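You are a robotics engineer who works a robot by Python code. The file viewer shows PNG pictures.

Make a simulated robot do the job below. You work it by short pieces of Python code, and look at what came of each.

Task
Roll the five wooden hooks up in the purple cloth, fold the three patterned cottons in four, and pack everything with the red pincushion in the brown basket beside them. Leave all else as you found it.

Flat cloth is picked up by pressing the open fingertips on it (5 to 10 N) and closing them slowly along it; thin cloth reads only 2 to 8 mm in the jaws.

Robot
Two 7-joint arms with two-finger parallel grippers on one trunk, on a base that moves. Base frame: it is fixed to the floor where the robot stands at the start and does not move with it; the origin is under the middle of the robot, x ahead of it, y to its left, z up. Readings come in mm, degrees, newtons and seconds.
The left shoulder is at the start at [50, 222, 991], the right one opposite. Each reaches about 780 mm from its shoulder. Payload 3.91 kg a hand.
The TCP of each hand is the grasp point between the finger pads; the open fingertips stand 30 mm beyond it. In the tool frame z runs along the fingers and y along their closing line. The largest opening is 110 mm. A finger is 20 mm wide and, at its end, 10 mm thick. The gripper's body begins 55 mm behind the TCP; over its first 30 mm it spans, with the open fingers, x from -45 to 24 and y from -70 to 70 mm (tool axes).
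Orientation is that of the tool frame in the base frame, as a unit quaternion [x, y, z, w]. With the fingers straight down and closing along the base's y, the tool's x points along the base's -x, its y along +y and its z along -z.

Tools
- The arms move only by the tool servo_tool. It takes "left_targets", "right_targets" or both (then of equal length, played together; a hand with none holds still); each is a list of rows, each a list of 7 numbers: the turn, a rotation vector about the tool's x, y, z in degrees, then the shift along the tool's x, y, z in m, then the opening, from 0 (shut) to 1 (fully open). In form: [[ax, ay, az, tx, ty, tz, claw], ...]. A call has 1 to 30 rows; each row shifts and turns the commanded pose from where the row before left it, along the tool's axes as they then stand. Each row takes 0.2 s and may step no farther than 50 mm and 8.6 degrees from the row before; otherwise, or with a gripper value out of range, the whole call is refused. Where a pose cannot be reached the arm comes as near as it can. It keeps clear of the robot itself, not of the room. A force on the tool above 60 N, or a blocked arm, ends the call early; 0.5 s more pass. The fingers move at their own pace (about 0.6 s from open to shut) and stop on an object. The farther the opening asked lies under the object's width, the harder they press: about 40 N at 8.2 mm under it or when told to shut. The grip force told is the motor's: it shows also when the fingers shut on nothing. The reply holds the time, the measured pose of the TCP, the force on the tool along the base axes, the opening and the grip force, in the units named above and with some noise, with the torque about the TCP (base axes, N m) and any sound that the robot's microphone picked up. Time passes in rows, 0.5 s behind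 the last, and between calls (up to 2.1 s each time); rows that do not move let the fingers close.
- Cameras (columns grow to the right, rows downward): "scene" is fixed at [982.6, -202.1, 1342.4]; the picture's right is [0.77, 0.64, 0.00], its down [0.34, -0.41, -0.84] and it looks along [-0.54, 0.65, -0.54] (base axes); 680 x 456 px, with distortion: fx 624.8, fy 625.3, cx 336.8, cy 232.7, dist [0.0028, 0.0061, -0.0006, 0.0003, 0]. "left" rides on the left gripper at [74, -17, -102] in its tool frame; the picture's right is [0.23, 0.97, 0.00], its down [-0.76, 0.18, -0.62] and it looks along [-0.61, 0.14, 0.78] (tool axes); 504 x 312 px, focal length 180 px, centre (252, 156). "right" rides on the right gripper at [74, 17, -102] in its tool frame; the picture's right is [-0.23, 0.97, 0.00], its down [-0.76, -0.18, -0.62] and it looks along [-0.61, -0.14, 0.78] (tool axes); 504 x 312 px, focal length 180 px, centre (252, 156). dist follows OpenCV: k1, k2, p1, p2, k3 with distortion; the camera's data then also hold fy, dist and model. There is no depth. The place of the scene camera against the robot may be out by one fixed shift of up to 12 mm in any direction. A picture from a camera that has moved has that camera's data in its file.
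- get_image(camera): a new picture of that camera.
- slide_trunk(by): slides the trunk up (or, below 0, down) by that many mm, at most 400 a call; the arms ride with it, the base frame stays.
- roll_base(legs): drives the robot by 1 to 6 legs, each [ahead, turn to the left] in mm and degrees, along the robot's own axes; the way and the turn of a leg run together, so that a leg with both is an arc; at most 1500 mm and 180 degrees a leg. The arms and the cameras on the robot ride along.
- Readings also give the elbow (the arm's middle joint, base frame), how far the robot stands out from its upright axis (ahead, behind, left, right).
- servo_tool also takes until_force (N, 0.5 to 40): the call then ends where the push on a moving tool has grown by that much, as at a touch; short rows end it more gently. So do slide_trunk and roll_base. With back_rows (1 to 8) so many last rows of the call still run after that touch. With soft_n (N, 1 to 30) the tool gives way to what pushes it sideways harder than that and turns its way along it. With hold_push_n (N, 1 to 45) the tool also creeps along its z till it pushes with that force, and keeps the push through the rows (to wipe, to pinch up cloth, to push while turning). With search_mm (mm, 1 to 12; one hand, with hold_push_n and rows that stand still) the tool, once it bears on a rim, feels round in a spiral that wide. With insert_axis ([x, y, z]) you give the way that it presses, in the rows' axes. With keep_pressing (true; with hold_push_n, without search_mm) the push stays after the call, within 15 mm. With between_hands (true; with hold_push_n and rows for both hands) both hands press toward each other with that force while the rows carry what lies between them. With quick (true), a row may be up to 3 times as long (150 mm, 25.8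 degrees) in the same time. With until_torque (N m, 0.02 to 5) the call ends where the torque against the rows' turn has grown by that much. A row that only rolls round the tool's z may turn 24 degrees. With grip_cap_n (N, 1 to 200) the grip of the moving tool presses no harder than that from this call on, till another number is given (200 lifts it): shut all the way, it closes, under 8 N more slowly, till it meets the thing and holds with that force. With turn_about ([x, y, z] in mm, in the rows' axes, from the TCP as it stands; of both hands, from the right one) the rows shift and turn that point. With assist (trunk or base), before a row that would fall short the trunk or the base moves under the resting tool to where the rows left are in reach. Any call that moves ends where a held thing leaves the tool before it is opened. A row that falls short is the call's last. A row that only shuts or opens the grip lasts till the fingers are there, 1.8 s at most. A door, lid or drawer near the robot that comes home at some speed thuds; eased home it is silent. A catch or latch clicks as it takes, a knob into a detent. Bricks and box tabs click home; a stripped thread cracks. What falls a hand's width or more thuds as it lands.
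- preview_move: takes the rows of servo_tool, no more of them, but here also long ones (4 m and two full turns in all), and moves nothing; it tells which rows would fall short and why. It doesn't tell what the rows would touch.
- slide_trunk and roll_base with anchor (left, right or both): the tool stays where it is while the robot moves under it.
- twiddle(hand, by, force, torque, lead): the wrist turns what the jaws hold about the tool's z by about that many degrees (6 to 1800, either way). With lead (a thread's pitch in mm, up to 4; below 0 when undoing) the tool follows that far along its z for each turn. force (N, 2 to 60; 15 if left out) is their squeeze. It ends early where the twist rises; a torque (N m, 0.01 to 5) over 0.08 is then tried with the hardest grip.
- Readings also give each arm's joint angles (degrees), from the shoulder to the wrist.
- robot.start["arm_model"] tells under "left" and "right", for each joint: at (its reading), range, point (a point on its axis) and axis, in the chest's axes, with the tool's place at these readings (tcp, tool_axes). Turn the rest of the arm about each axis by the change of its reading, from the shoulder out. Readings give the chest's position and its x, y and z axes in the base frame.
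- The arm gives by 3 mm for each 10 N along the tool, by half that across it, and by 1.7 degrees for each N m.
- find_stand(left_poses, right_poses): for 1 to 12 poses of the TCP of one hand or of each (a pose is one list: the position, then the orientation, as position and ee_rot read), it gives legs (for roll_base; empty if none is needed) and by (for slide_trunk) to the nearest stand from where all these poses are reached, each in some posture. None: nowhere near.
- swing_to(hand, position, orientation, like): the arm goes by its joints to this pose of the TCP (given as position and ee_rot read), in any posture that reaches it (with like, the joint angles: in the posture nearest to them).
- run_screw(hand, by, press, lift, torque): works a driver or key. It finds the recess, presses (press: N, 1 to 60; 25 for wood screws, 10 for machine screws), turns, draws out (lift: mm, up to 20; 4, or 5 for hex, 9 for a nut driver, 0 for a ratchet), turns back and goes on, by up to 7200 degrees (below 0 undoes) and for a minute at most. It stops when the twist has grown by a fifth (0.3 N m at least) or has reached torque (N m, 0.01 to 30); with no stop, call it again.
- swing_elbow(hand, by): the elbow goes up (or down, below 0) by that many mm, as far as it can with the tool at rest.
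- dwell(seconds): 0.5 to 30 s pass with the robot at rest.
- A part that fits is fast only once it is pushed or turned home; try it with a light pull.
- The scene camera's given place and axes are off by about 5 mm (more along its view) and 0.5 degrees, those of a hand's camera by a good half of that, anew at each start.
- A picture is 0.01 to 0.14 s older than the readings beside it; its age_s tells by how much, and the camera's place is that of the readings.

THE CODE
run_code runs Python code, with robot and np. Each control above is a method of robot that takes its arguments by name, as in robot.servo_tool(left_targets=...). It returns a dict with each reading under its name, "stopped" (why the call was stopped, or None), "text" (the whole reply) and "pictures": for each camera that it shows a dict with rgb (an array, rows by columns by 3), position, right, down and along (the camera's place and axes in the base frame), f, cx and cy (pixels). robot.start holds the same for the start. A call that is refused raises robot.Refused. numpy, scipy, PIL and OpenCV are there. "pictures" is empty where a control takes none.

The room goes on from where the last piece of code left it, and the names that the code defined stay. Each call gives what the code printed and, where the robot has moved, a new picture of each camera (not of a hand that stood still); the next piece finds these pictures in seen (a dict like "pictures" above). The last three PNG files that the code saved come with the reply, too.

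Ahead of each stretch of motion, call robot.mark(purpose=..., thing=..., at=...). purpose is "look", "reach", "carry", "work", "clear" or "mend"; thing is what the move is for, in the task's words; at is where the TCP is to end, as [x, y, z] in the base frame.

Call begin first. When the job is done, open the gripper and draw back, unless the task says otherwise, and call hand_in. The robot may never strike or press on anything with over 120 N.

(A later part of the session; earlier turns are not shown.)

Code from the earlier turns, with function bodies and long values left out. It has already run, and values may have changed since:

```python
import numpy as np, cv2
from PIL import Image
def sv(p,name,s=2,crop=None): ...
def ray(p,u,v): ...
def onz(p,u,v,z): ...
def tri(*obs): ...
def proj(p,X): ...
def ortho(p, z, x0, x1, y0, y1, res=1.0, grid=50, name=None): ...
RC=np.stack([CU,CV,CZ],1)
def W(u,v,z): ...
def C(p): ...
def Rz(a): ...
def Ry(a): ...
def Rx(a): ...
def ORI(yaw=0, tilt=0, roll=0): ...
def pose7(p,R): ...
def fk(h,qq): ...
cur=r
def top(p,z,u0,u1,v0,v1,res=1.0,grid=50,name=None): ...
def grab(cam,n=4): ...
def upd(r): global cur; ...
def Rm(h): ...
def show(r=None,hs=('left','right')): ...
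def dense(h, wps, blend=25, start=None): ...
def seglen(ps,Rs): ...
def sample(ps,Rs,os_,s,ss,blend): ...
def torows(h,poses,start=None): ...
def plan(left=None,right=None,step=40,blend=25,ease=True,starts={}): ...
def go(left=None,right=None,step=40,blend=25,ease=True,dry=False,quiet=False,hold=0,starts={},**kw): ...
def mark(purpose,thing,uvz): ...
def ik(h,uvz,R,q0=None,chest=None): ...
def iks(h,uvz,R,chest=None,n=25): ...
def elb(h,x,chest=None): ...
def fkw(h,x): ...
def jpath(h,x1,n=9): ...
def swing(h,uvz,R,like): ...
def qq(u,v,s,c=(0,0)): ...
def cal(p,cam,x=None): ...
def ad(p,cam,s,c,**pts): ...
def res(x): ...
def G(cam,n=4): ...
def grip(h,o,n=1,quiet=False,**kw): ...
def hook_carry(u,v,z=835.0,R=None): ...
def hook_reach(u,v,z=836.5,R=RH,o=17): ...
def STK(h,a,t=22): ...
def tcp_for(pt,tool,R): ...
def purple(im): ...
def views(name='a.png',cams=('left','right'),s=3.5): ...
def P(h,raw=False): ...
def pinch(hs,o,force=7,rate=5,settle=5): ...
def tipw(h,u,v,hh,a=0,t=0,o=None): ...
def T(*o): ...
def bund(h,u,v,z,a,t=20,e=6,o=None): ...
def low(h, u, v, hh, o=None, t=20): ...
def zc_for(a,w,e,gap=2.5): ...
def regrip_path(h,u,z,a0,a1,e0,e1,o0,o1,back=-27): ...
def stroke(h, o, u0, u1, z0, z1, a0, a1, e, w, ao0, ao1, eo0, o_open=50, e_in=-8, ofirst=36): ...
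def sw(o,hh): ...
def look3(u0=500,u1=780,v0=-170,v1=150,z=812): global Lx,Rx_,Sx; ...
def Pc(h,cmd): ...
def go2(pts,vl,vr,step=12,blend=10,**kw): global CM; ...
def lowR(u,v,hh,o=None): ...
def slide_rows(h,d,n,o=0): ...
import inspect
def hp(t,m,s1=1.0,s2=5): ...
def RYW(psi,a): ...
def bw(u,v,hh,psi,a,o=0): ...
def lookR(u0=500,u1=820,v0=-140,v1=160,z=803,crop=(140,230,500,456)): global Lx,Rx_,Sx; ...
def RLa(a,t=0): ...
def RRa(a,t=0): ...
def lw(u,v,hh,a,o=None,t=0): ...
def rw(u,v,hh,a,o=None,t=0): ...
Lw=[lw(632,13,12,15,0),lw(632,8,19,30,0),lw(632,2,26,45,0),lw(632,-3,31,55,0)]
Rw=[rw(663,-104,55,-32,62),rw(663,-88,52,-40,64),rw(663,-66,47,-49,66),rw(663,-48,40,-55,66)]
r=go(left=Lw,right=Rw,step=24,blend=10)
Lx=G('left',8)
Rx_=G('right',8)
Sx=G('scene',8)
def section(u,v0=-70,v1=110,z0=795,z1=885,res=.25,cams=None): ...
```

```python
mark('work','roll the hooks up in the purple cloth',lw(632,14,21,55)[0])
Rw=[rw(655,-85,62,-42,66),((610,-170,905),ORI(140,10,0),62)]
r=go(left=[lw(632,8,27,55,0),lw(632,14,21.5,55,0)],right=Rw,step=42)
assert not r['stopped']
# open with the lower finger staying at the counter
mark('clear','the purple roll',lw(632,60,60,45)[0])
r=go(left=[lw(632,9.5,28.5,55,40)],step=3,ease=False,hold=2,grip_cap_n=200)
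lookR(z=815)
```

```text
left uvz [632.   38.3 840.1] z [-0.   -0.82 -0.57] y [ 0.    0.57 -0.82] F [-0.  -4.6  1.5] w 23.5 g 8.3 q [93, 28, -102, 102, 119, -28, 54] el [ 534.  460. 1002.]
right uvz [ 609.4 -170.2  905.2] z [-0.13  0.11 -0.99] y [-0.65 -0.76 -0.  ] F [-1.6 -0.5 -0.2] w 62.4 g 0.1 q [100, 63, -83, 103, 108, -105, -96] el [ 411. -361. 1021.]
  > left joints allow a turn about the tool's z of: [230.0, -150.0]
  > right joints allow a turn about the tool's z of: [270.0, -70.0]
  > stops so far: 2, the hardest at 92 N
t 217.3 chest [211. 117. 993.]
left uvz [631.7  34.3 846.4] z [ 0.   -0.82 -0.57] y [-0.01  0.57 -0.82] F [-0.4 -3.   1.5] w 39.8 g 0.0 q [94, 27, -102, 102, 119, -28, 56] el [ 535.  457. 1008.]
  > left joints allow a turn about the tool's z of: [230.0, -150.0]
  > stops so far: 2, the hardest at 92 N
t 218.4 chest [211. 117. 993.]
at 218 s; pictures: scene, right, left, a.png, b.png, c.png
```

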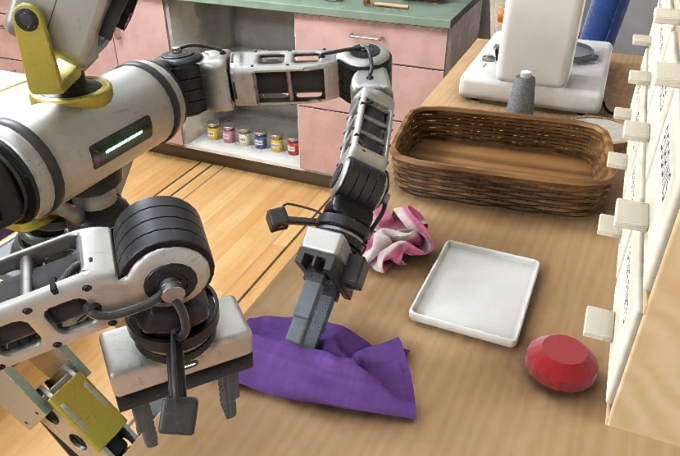

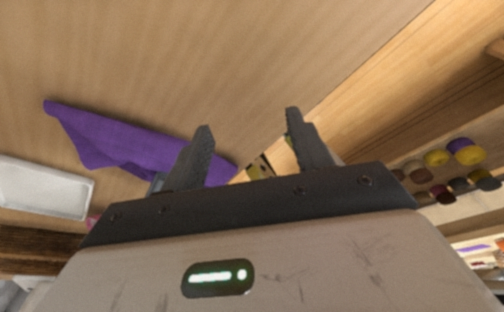

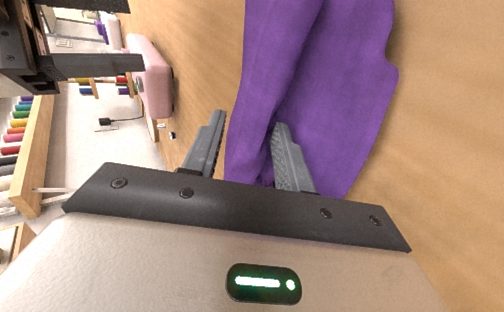

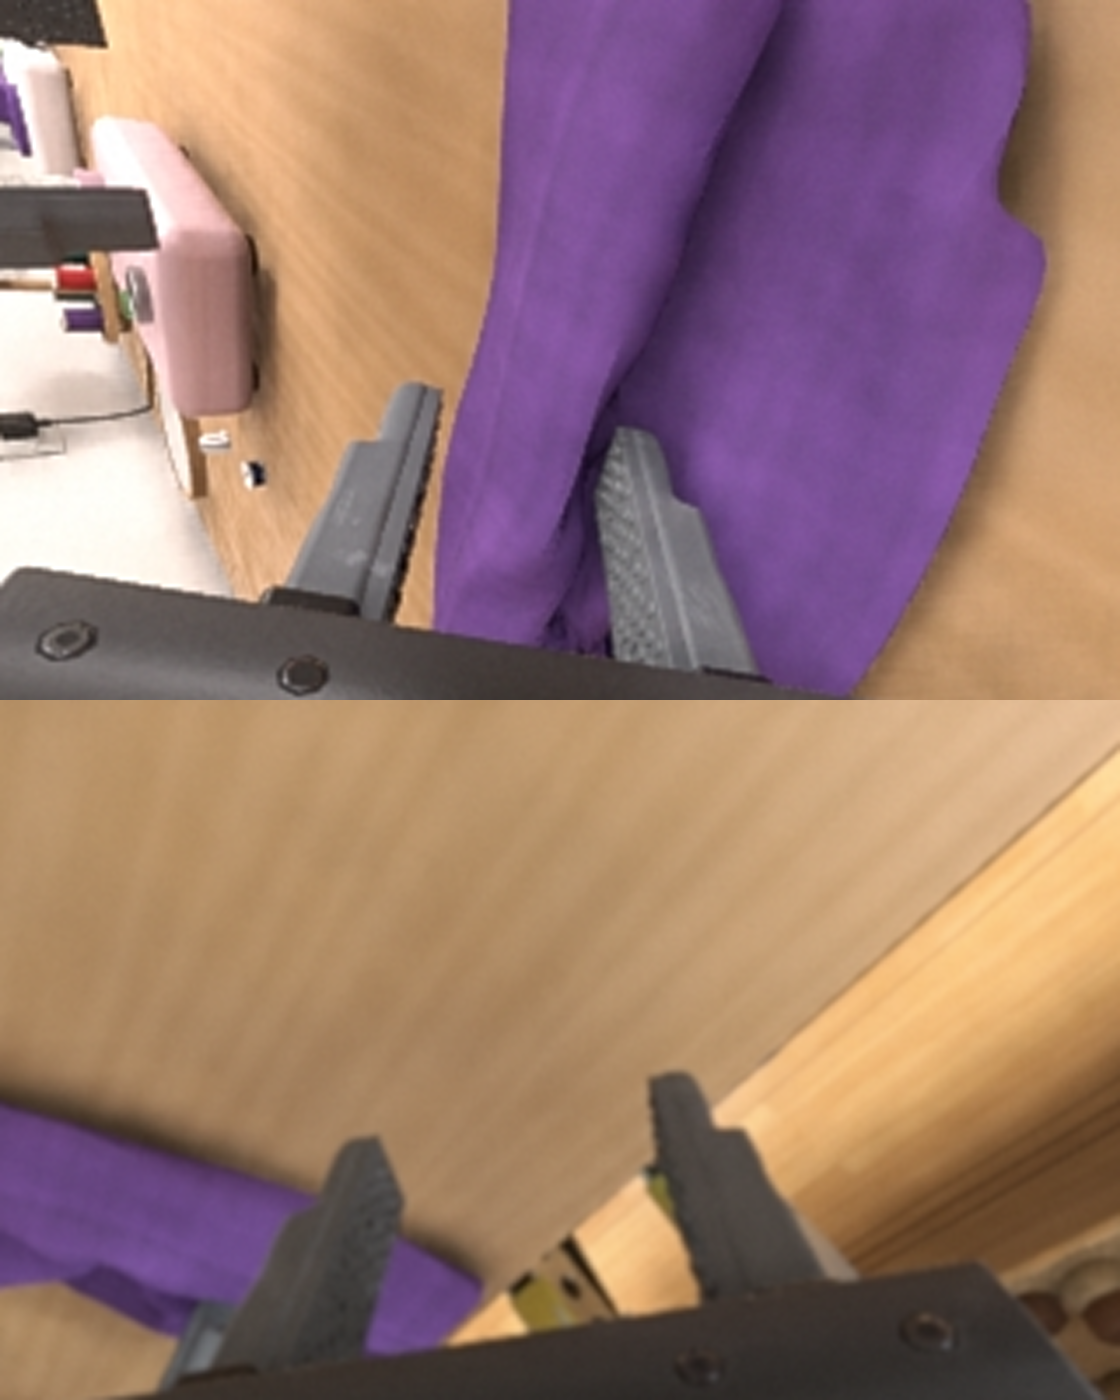

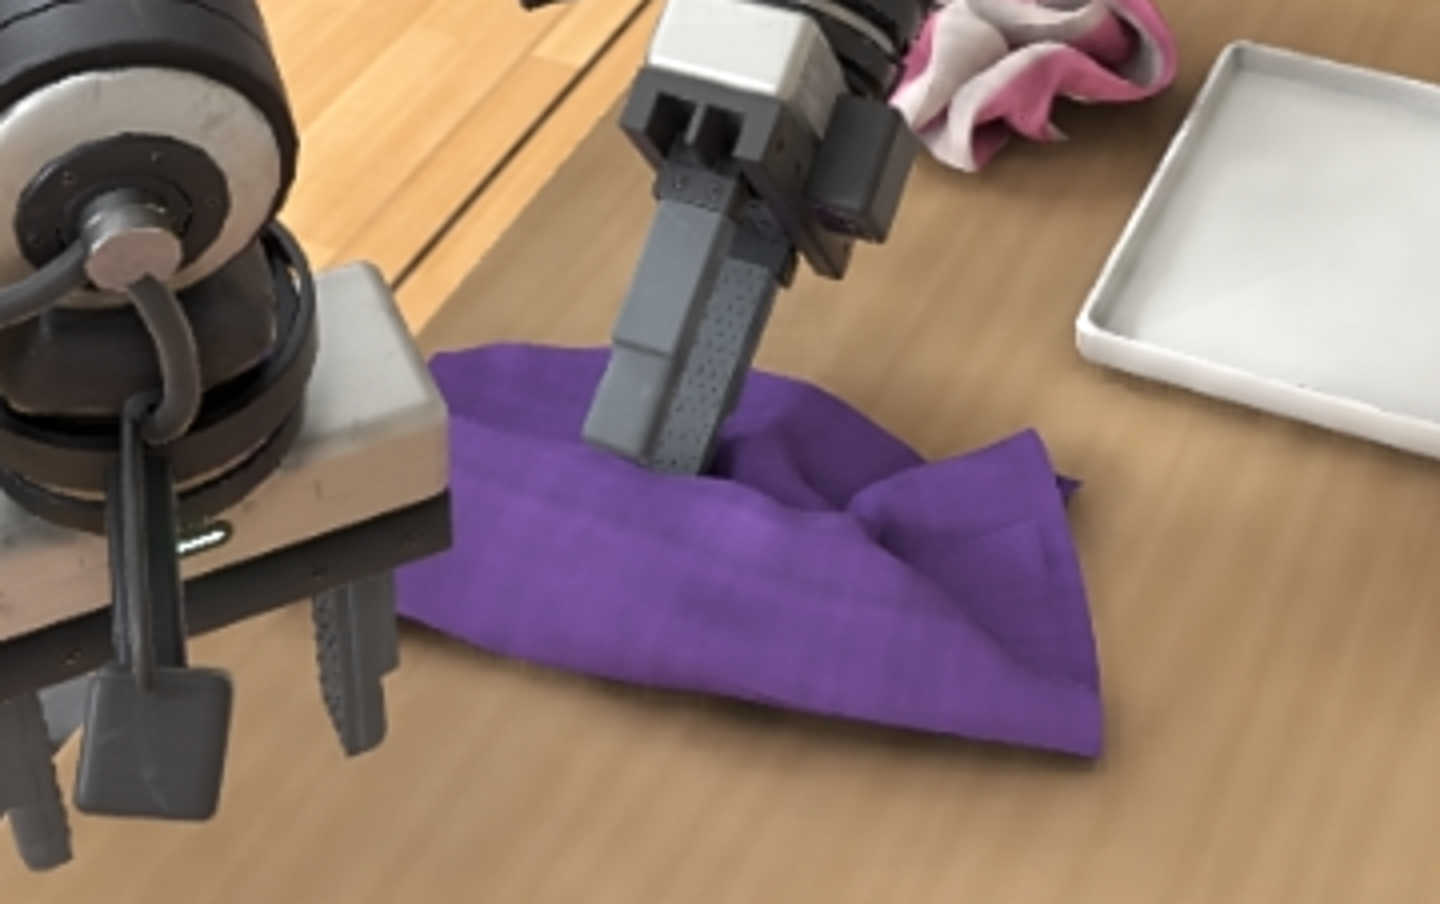

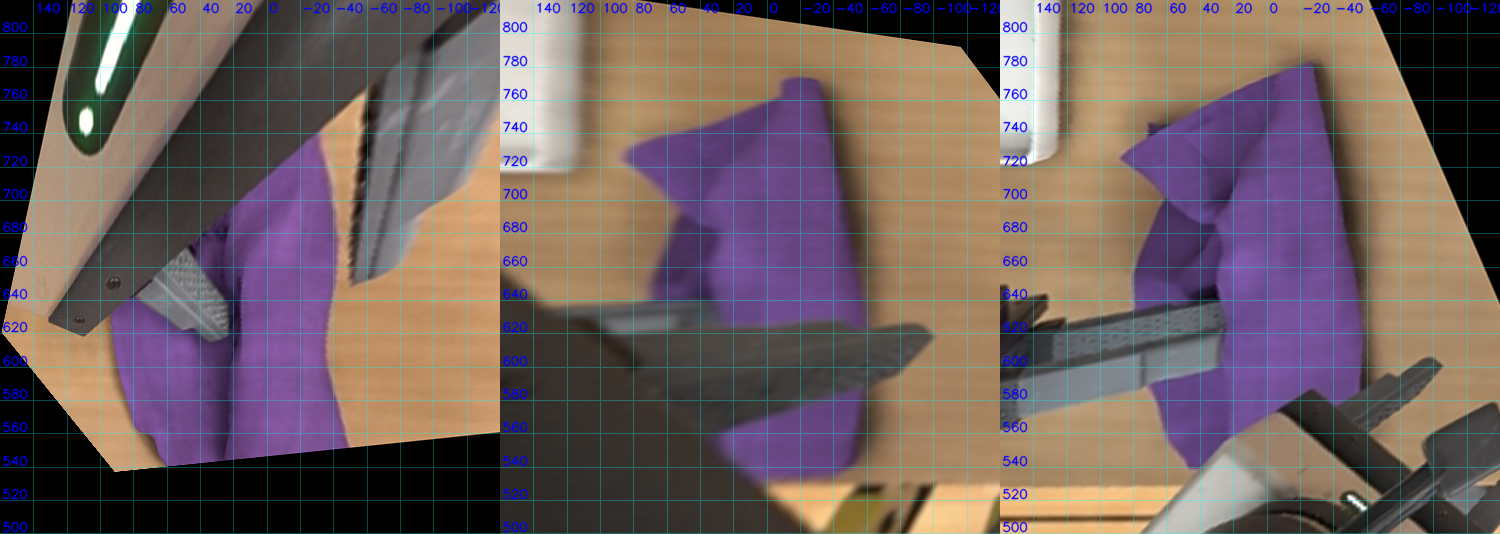

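```python
mark('mend','the purple roll',lw(637,-15,3,0)[0])
r=go(left=[lw(633,26,46,50,56),lw(636,5,52,22,84),lw(637,-15,38,0,92)],step=35)
assert not r['stopped']
lookR(z=812)
```

```text
left uvz [637.1 -15.3 868.8] z [-0.  0. -1.] y [0. 1. 0.] F [-1.2 -0.1  0.7] w 91.8 g 0.2 q [115, -15, -112, 63, 126, -78, 69] el [ 520.  244. 1106.]
  > left joints allow a turn about the tool's z of: [240.0, -110.0]
  > stops so far: 2, the hardest at 92 N
t 220.9 chest [211. 117. 992.]
at 221 s; pictures: scene, left, a.png, b.png, c.png
```

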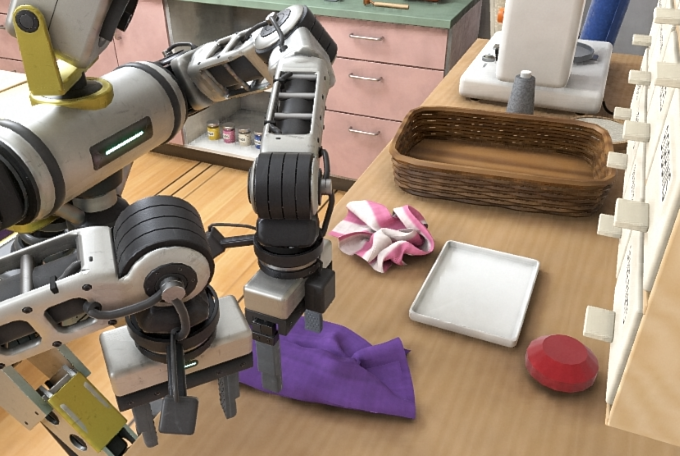

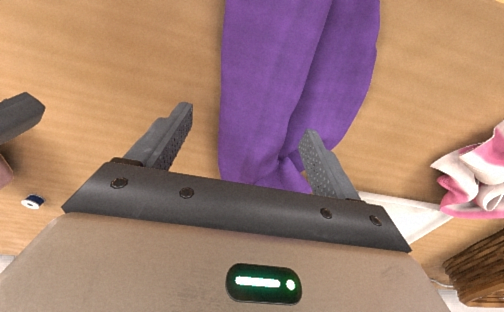

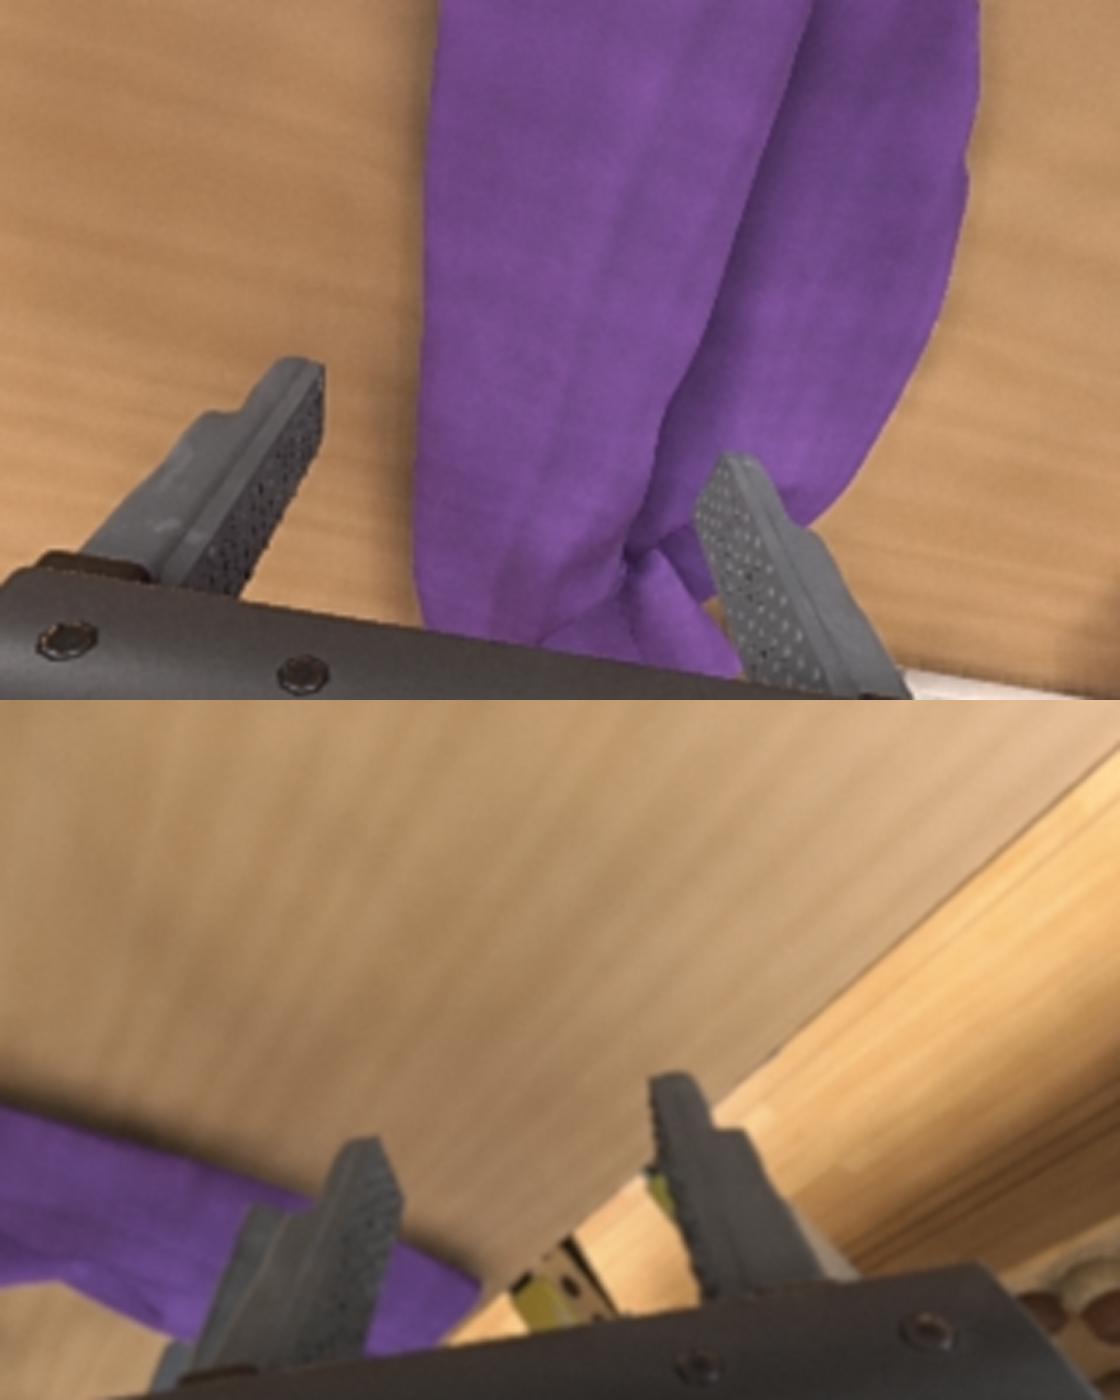

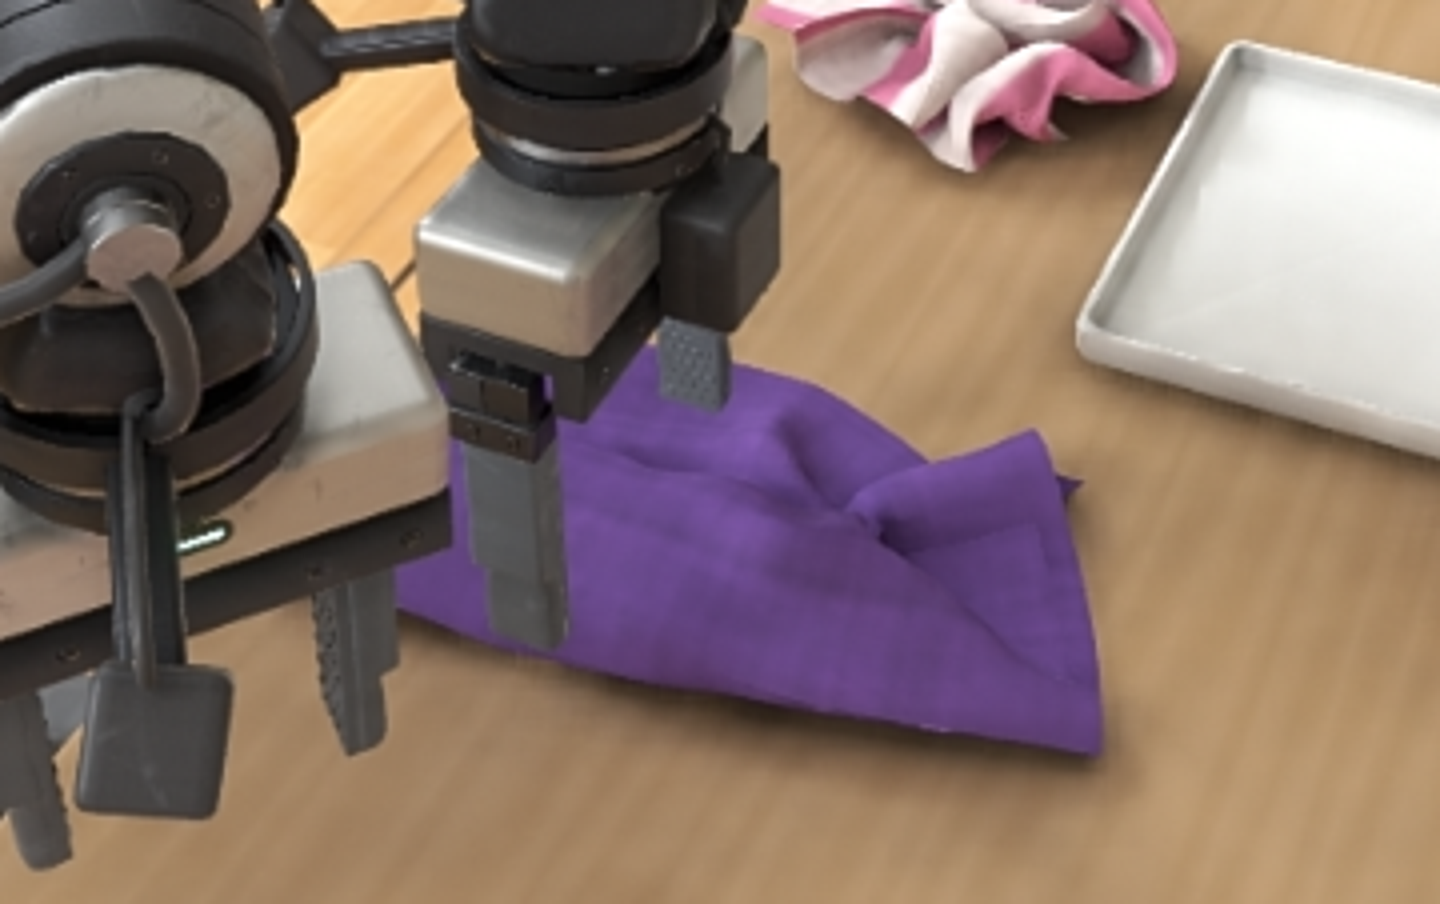

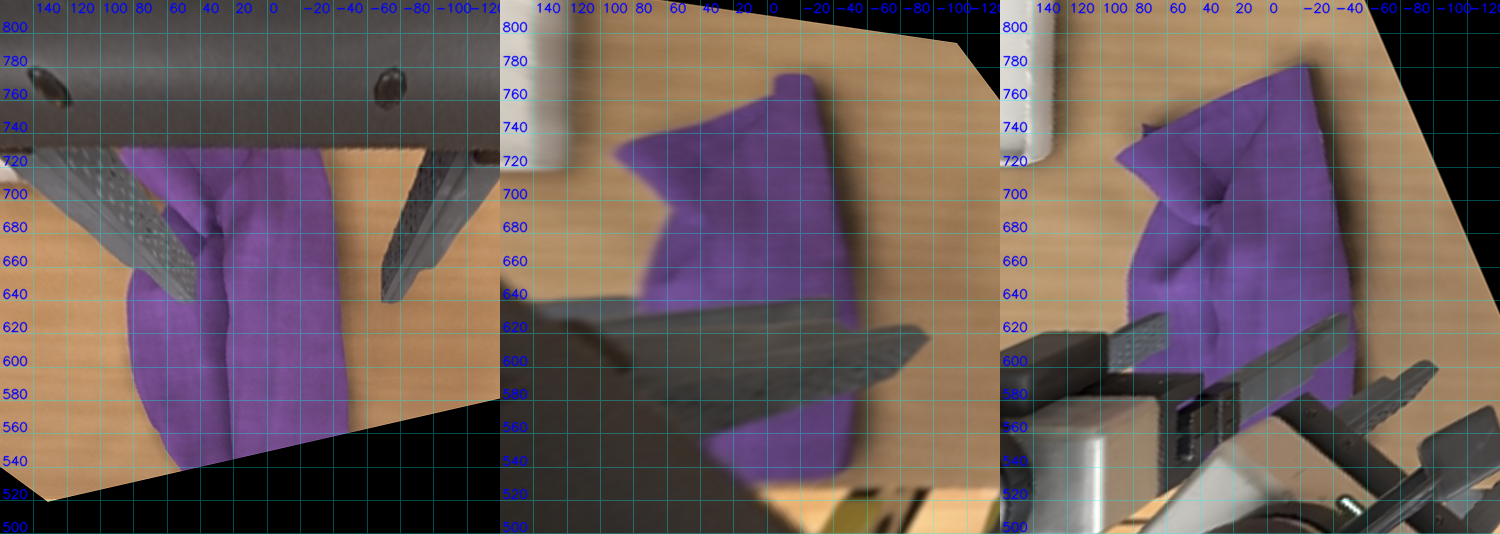

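```python
r=go(left=[lw(637,-12,24,0,86)],quiet=True)
r=go(left=[lw(637,-12,2.5,0,86)],step=6,until_force=7)
mark('work','roll the hooks up in the purple cloth',lw(637,0,2.5,0)[0])
z=C(cur['left_position'])[2]-831
r=go(left=[lw(637,-2,2.5,0,56)],step=2,ease=False,quiet=True)
r=grip('left',0,1,grip_cap_n=14)
lookR(z=812)
```

```text
left uvz [637.2 -11.8 833.3] z [-0.  0. -1.] y [0. 1. 0.] F [-1.2 -1.8  1. ] w 85.7 g 0.1 q [112, -14, -114, 65, 123, -75, 70] el [ 528.  246. 1090.]
  > left joints allow a turn about the tool's z of: [240.0, -110.0]
  > stops so far: 2, the hardest at 92 N
t 223.1 chest [211. 117. 992.]
left uvz [636.8  -2.2 833.5] z [-0. -0. -1.] y [-0.  1. -0.] F [ 0.2 -2.7  0.7] w 25.5 g 11.7 q [112, -12, -114, 68, 122, -74, 71] el [ 530.  257. 1093.]
  > left joints allow a turn about the tool's z of: [240.0, -110.0]
  > stops so far: 2, the hardest at 92 N
t 227.0 chest [211. 117. 992.]
at 227 s; pictures: scene, left, a.png, b.png, c.png
```

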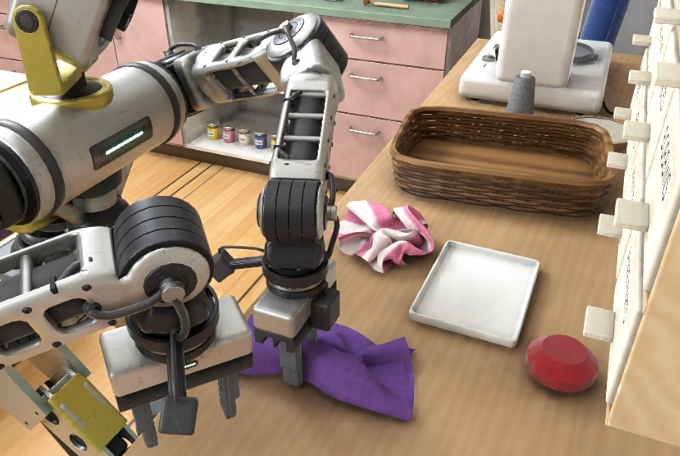

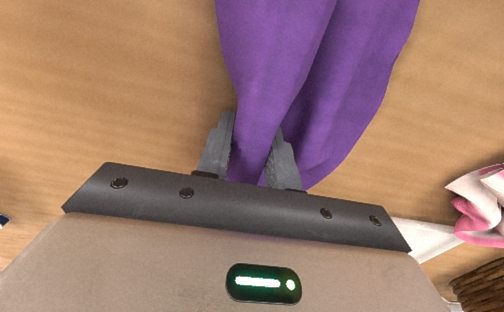

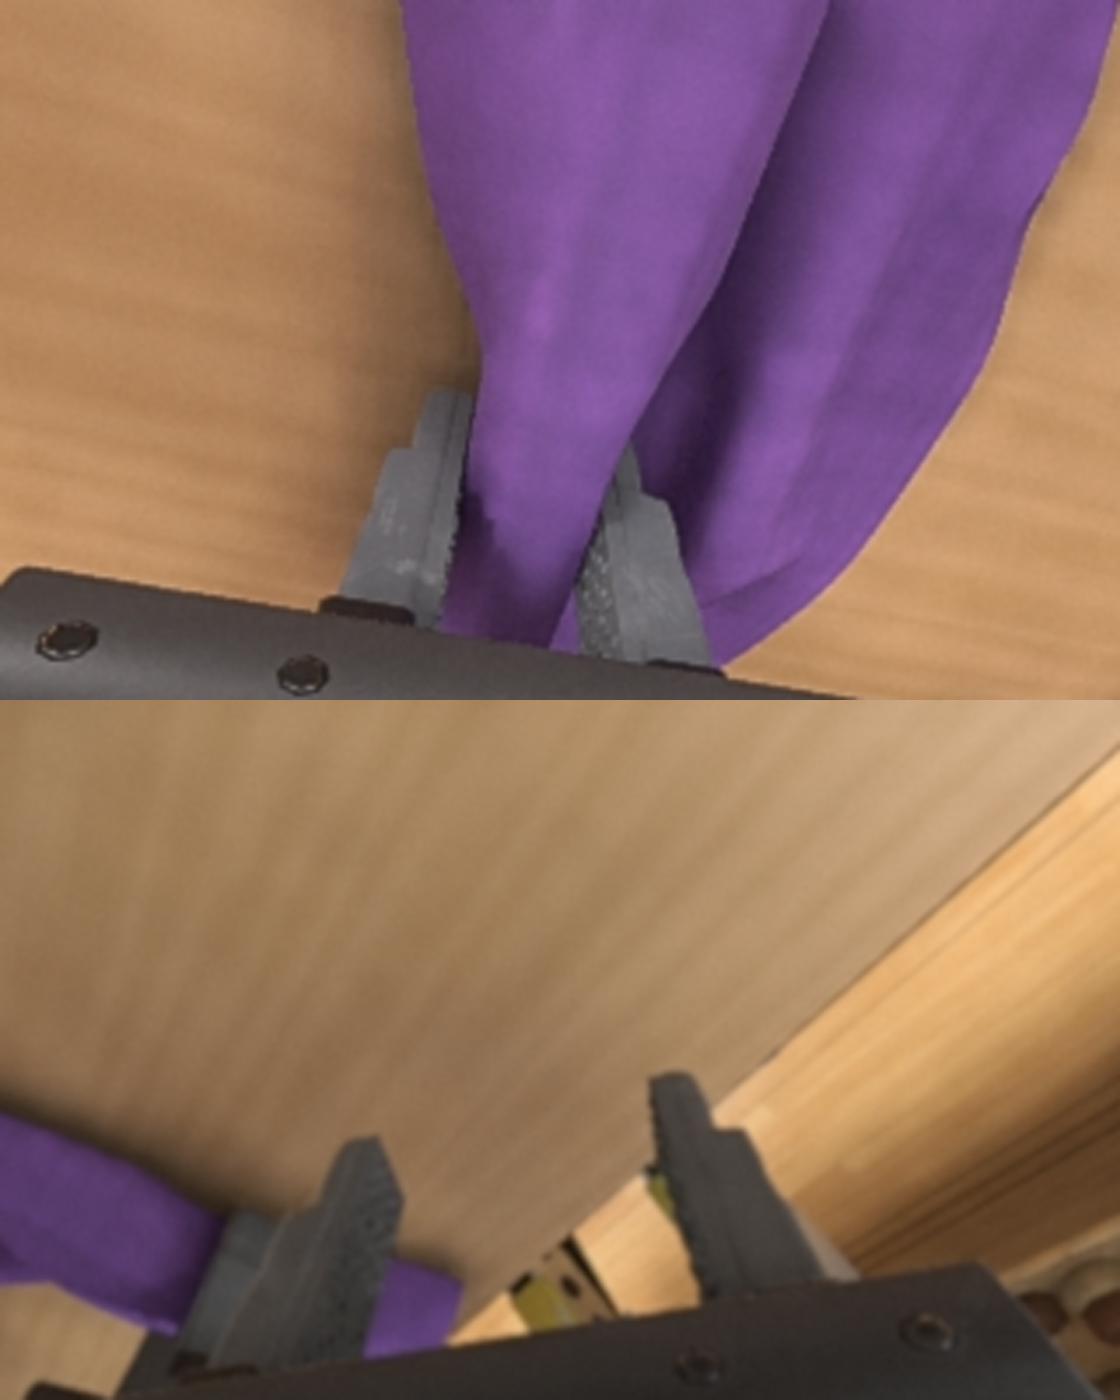

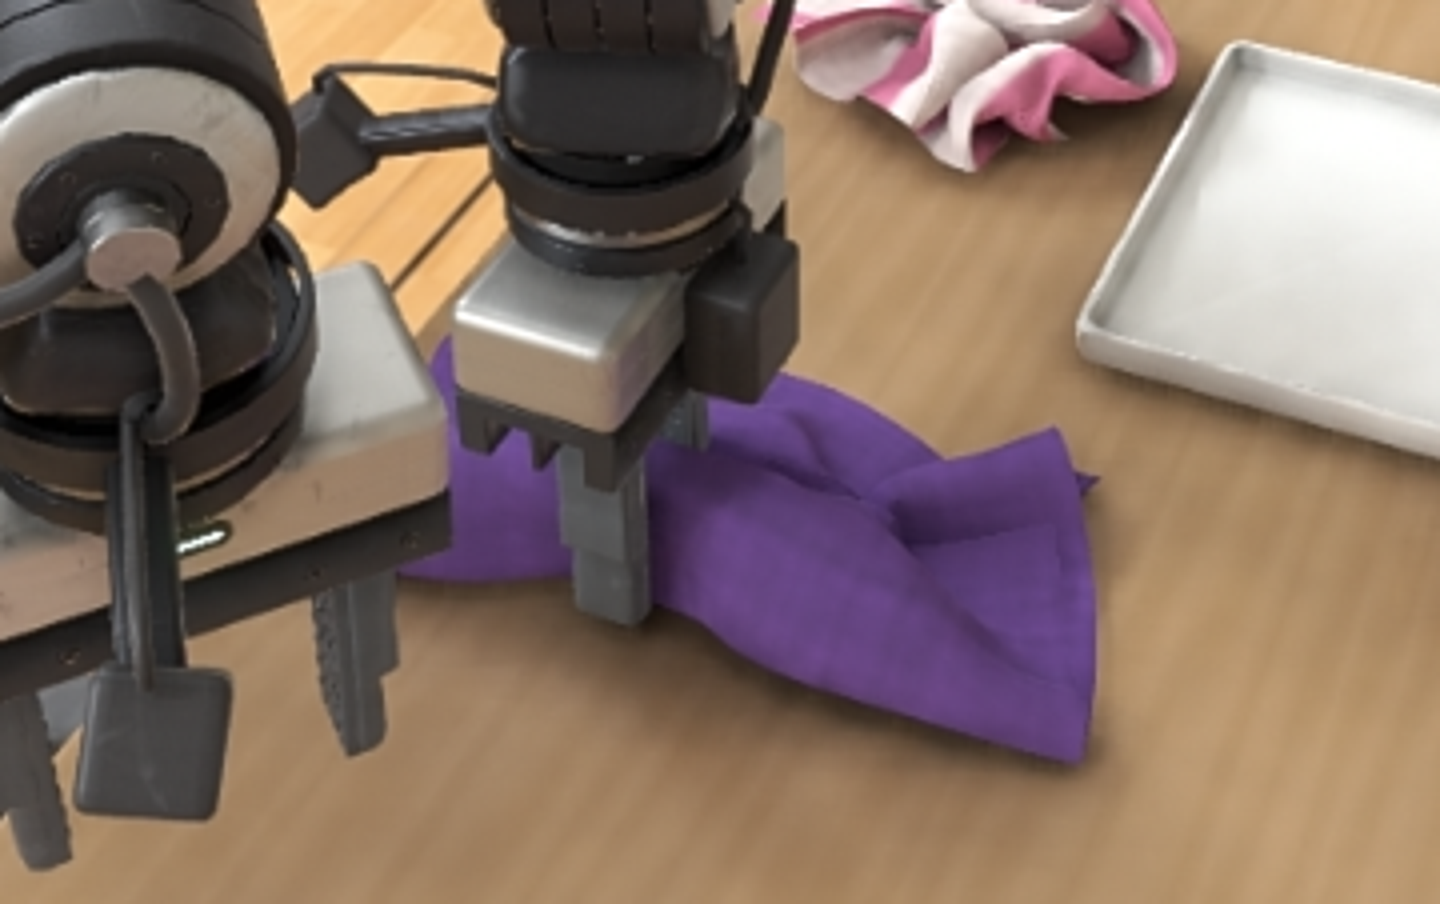

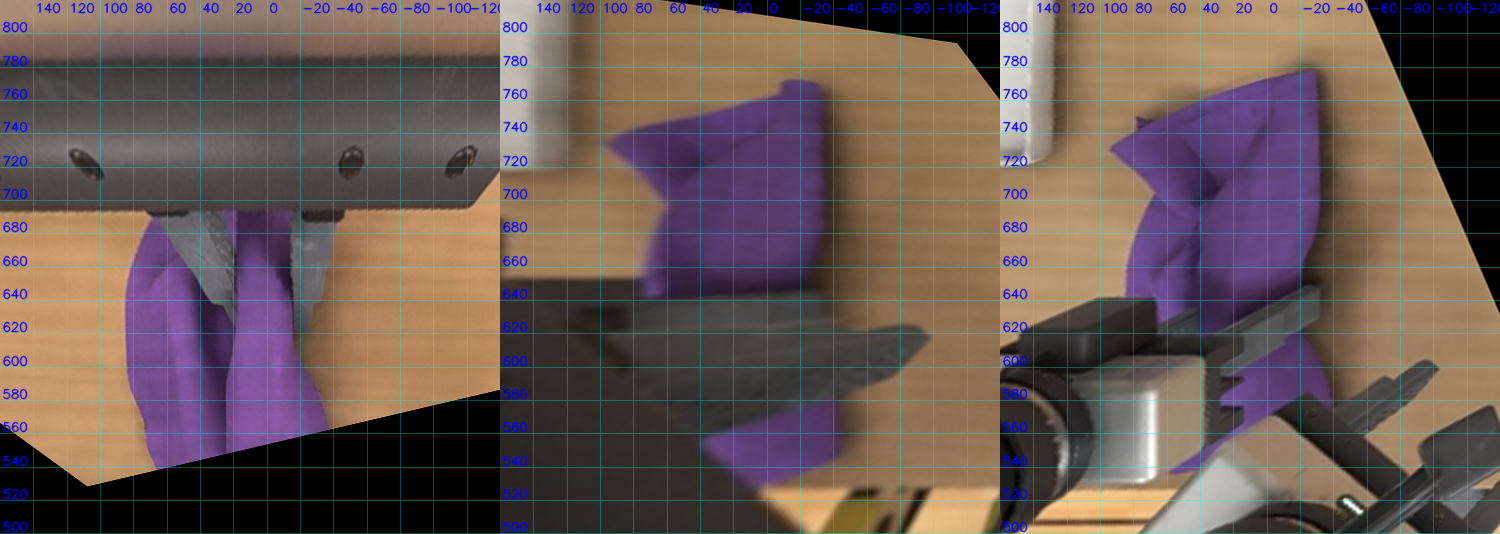

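```python
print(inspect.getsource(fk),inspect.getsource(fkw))
Lw=[lw(637,-12,14,30,0),lw(637,-26,24,55,0),lw(637,-40,46,70,0),lw(637,-44,72,80,0),lw(637,-36,108,90,0),lw(637,-30,130,93,0)]
q=np.array(cur['left_joint angles'])
for w in Lw:
    q,e=ik('left',w[0],w[1],q);print('L',np.round(w[0]),q.astype(int),e,fkw('left',q)[2] if 0 else '')
go(left=Lw,dry=True,step=30)
```

```text
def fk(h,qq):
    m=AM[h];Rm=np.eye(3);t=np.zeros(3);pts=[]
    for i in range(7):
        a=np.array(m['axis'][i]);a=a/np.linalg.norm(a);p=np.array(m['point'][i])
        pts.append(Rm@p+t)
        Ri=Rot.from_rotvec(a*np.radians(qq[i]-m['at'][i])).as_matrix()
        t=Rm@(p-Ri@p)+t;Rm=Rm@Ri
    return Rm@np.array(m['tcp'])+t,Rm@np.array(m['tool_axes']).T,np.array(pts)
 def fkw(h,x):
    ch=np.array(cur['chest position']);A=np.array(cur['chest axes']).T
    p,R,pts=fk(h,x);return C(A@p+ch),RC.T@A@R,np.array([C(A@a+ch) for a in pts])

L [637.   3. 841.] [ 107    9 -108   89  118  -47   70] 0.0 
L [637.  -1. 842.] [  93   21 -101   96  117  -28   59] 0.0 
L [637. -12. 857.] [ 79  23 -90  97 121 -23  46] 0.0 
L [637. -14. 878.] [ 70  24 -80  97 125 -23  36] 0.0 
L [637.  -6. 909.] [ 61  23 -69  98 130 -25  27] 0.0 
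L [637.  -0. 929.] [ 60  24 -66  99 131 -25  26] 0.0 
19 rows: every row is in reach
at 227 s; pictures: scene
```

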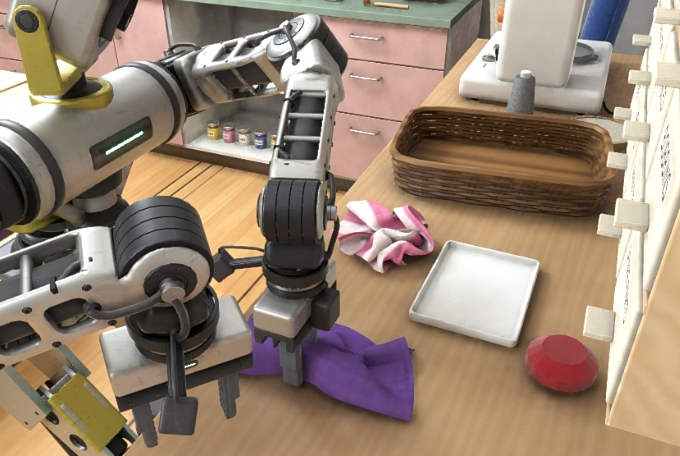

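```python
q=np.array(cur['left_joint angles'])
for w in Lw:
    q,e=ik('left',w[0],w[1],q);p=fkw('left',q)[2];print('L elbow',p[3].round(),'wrist',p[5].round())
q=np.array(cur['right_joint angles'])
Rpre=[rw(650,-165,85,-20,60),rw(672,-130,115,-55,60),rw(672,-80,135,-85,56),rw(672,4,132,-85,50)]
for w in Rpre:
    q,e=ik('right',w[0],w[1],q);p=fkw('right',q)[2];print('R',q.astype(int),e,'elbow',p[3].round(),'wrist',p[5].round())
# later: right upright, yaw, lean
def rw2(u,v,hh,yaw,a,o=None): R=RC@Rz(yaw-180)@Rx(-a)@RC.T@ORI(180,0) ;return (tcp_for((u,v,801+hh),(0,0,30),R),R,o)
for w in [rw2(672,0,120,180,-40),rw2(672,0,110,180,0),rw2(672,0,110,90,0),rw2(650,0,110,0,0),rw2(630,0,120,0,45),rw2(630,0,130,0,87)]:
    q,e=ik('right',w[0],w[1],q);p=fkw('right',q)[2];print('R2',q.astype(int),e,'elbow',p[3].round(),'wrist',p[5].round())
```

```text
L elbow [ 547.  365. 1073.] wrist [ 637.   99. 1007.]
L elbow [ 547.  426. 1003.] wrist [640. 158. 953.]
L elbow [539. 436. 938.] wrist [635. 164. 919.]
L elbow [526. 441. 899.] wrist [638. 175. 912.]
L elbow [511. 437. 862.] wrist [636. 181. 910.]
L elbow [508. 442. 859.] wrist [638. 192. 919.]
R [  96   65  -78   95  111  -95 -145] 0.0 elbow [ 402. -368. 1011.] wrist [ 648. -244. 1097.]
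R [  83   66  -71   84  138  -84 -160] 0.0 elbow [ 397. -370.  981.] wrist [ 673. -307. 1041.]
R [  60   64  -55   86  160  -74 -172] 0.0 elbow [ 391. -366.  929.] wrist [ 670. -301.  957.]
R [  61   57  -58   94  155  -60 -168] 0.0 elbow [ 419. -347.  915.] wrist [ 673. -214.  950.]
R2 [  90   50  -72   95  119  -79 -133] 0.0 elbow [ 465. -322.  998.] wrist [ 673. -142. 1087.]
R2 [ 106   29  -86   88  104 -102 -119] 0.0 elbow [ 519. -233. 1067.] wrist [ 673.    2. 1132.]
R2 [112  29 -94  88 109 -97 -31] 0.0 elbow [ 511. -233. 1091.] wrist [ 672.    2. 1135.]
R2 [ 121   30 -106   94  117  -89   60] 0.0 elbow [ 492. -239. 1125.] wrist [6.520e+02 1.000e+00 1.128e+03]
R2 [108  59 -96 106 134 -64  41] 0.0 elbow [ 422. -351. 1042.] wrist [ 631. -155. 1079.]
R2 [ 62  66 -65 105 164 -55   5] 0.0 elbow [ 385. -371.  934.] wrist [ 629. -216.  941.]
at 227 s; pictures: none, as the robot has not moved
```

```python
Lw=[lw(637,-10,14,30,0),lw(637,-20,30,54,0),lw(637,-24,68,67,0),lw(637,-22,112,78,0),lw(637,-16,158,88,0),lw(637,-10,190,93,0)]
q=np.array(cur['left_joint angles'])
for w in Lw:
    q,e=ik('left',w[0],w[1],q);p=fkw('left',q)[2];print('L',q.astype(int),e,'elbow',p[3].round(),'wrist',p[5].round())
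q=np.array(cur['right_joint angles'])
Rpre=[rw(650,-165,100,-15,60),rw(672,-135,150,-50,60),rw(672,-62,196,-83,56),rw(672,24,188,-83,50)]
for w in Rpre:
    q,e=ik('right',w[0],w[1],q);p=fkw('right',q)[2];print('R',q.astype(int),e,'elbow',p[3].round(),'wrist',p[5].round())
for w in [rw2(672,10,170,180,-40),rw2(672,0,140,180,0),rw2(672,0,140,90,0),rw2(650,0,140,0,0),rw2(630,0,165,0,45),rw2(630,10,190,0,85)]:
    q,e=ik('right',w[0],w[1],q);p=fkw('right',q)[2];print('R2',q.astype(int),e,'elbow',p[3].round(),'wrist',p[5].round())
```

```text
L [ 107    9 -108   89  118  -47   70] 0.0 elbow [ 547.  365. 1073.] wrist [ 637.   99. 1007.]
L [  94   21 -101   97  117  -29   59] 0.0 elbow [ 546.  426. 1008.] wrist [636. 156. 959.]
L [ 85  26 -91  99 122 -26  50] 0.0 elbow [537. 450. 967.] wrist [639. 180. 953.]
L [ 78  28 -81 101 126 -25  42] 0.0 elbow [529. 460. 938.] wrist [637. 193. 961.]
L [ 71  28 -71 102 131 -25  36] 0.0 elbow [521. 461. 909.] wrist [637. 203. 968.]
L [ 69  28 -66 103 133 -25  35] 0.0 elbow [518. 461. 902.] wrist [636. 210. 981.]
R [  99   62  -79   95  109 -100 -142] 0.0 elbow [ 414. -360. 1020.] wrist [ 650. -223. 1113.]
R [  90   64  -70   82  134  -90 -154] 0.0 elbow [ 407. -365.  998.] wrist [ 672. -304. 1095.]
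R [  74   64  -63   88  160  -71 -164] 0.0 elbow [ 403. -366.  960.] wrist [ 672. -281. 1018.]
R [  75   57  -66   96  156  -57 -160] 0.0 elbow [ 433. -346.  953.] wrist [ 672. -194. 1011.]
R2 [ 103   47  -80   91  127  -79 -132] 0.0 elbow [ 471. -311. 1044.] wrist [ 672. -128. 1142.]
R2 [ 115   28  -94   85  112  -99 -122] 0.0 elbow [ 507. -229. 1105.] wrist [6.73e+02 1.00e+00 1.16e+03]
R2 [ 124   27 -107   85  120  -92  -36] 0.0 elbow [ 490. -225. 1140.] wrist [ 673.   -3. 1162.]
R2 [ 138   24 -125   91  133  -81   50] 0.0 elbow [ 455. -212. 1191.] wrist [ 652.   -3. 1162.]
R2 [ 130   55 -117  103  148  -63   35] 0.0 elbow [ 407. -340. 1104.] wrist [ 630. -158. 1122.]
R2 [ 77  66 -70 106 164 -53  15] 0.0 elbow [ 396. -370.  967.] wrist [ 630. -208. 1012.]
at 227 s; pictures: none, as the robot has not moved
```

```python
Lw=[lw(637,-10,14,30,0),lw(637,-22,30,54,0),lw(637,-32,68,67,0),lw(637,-36,112,78,0)]
Rw=[((625,-180,915),ORI(165,4,0),60),rw(660,-178,105,-12,58),rw(672,-160,130,-32,58),rw(672,-140,155,-52,58)]
mark('work','roll the hooks up in the purple cloth',lw(637,-35,190,93)[0])
r=go(left=Lw,right=Rw,step=28,blend=15)
assert not r['stopped']
lookR(z=830,crop=(140,150,500,456))
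```

```text
left uvz [636.8  -6.4 919.2] z [ 0.   -0.98 -0.21] y [-0.    0.21 -0.98] F [-0.1 -4.7  0.6] w 23.0 g 11.6 q [79, 26, -83, 100, 126, -23, 44] el [534. 448. 943.]
right uvz [ 672.  -163.7  974.2] z [-0.    0.79 -0.62] y [-0.   -0.62 -0.79] F [-1.5 -0.1 -0.4] w 59.4 g 0.1 q [89, 64, -69, 81, 136, -90, -155] el [ 405. -367.  997.]
  > left joints allow a turn about the tool's z of: [230.0, -150.0]
  > right joints allow a turn about the tool's z of: [340.0, -20.0]
  > stops so far: 2, the hardest at 92 N
t 231.5 chest [211. 117. 992.]
at 231 s; pictures: scene, right, left, a.png, b.png, c.png
```

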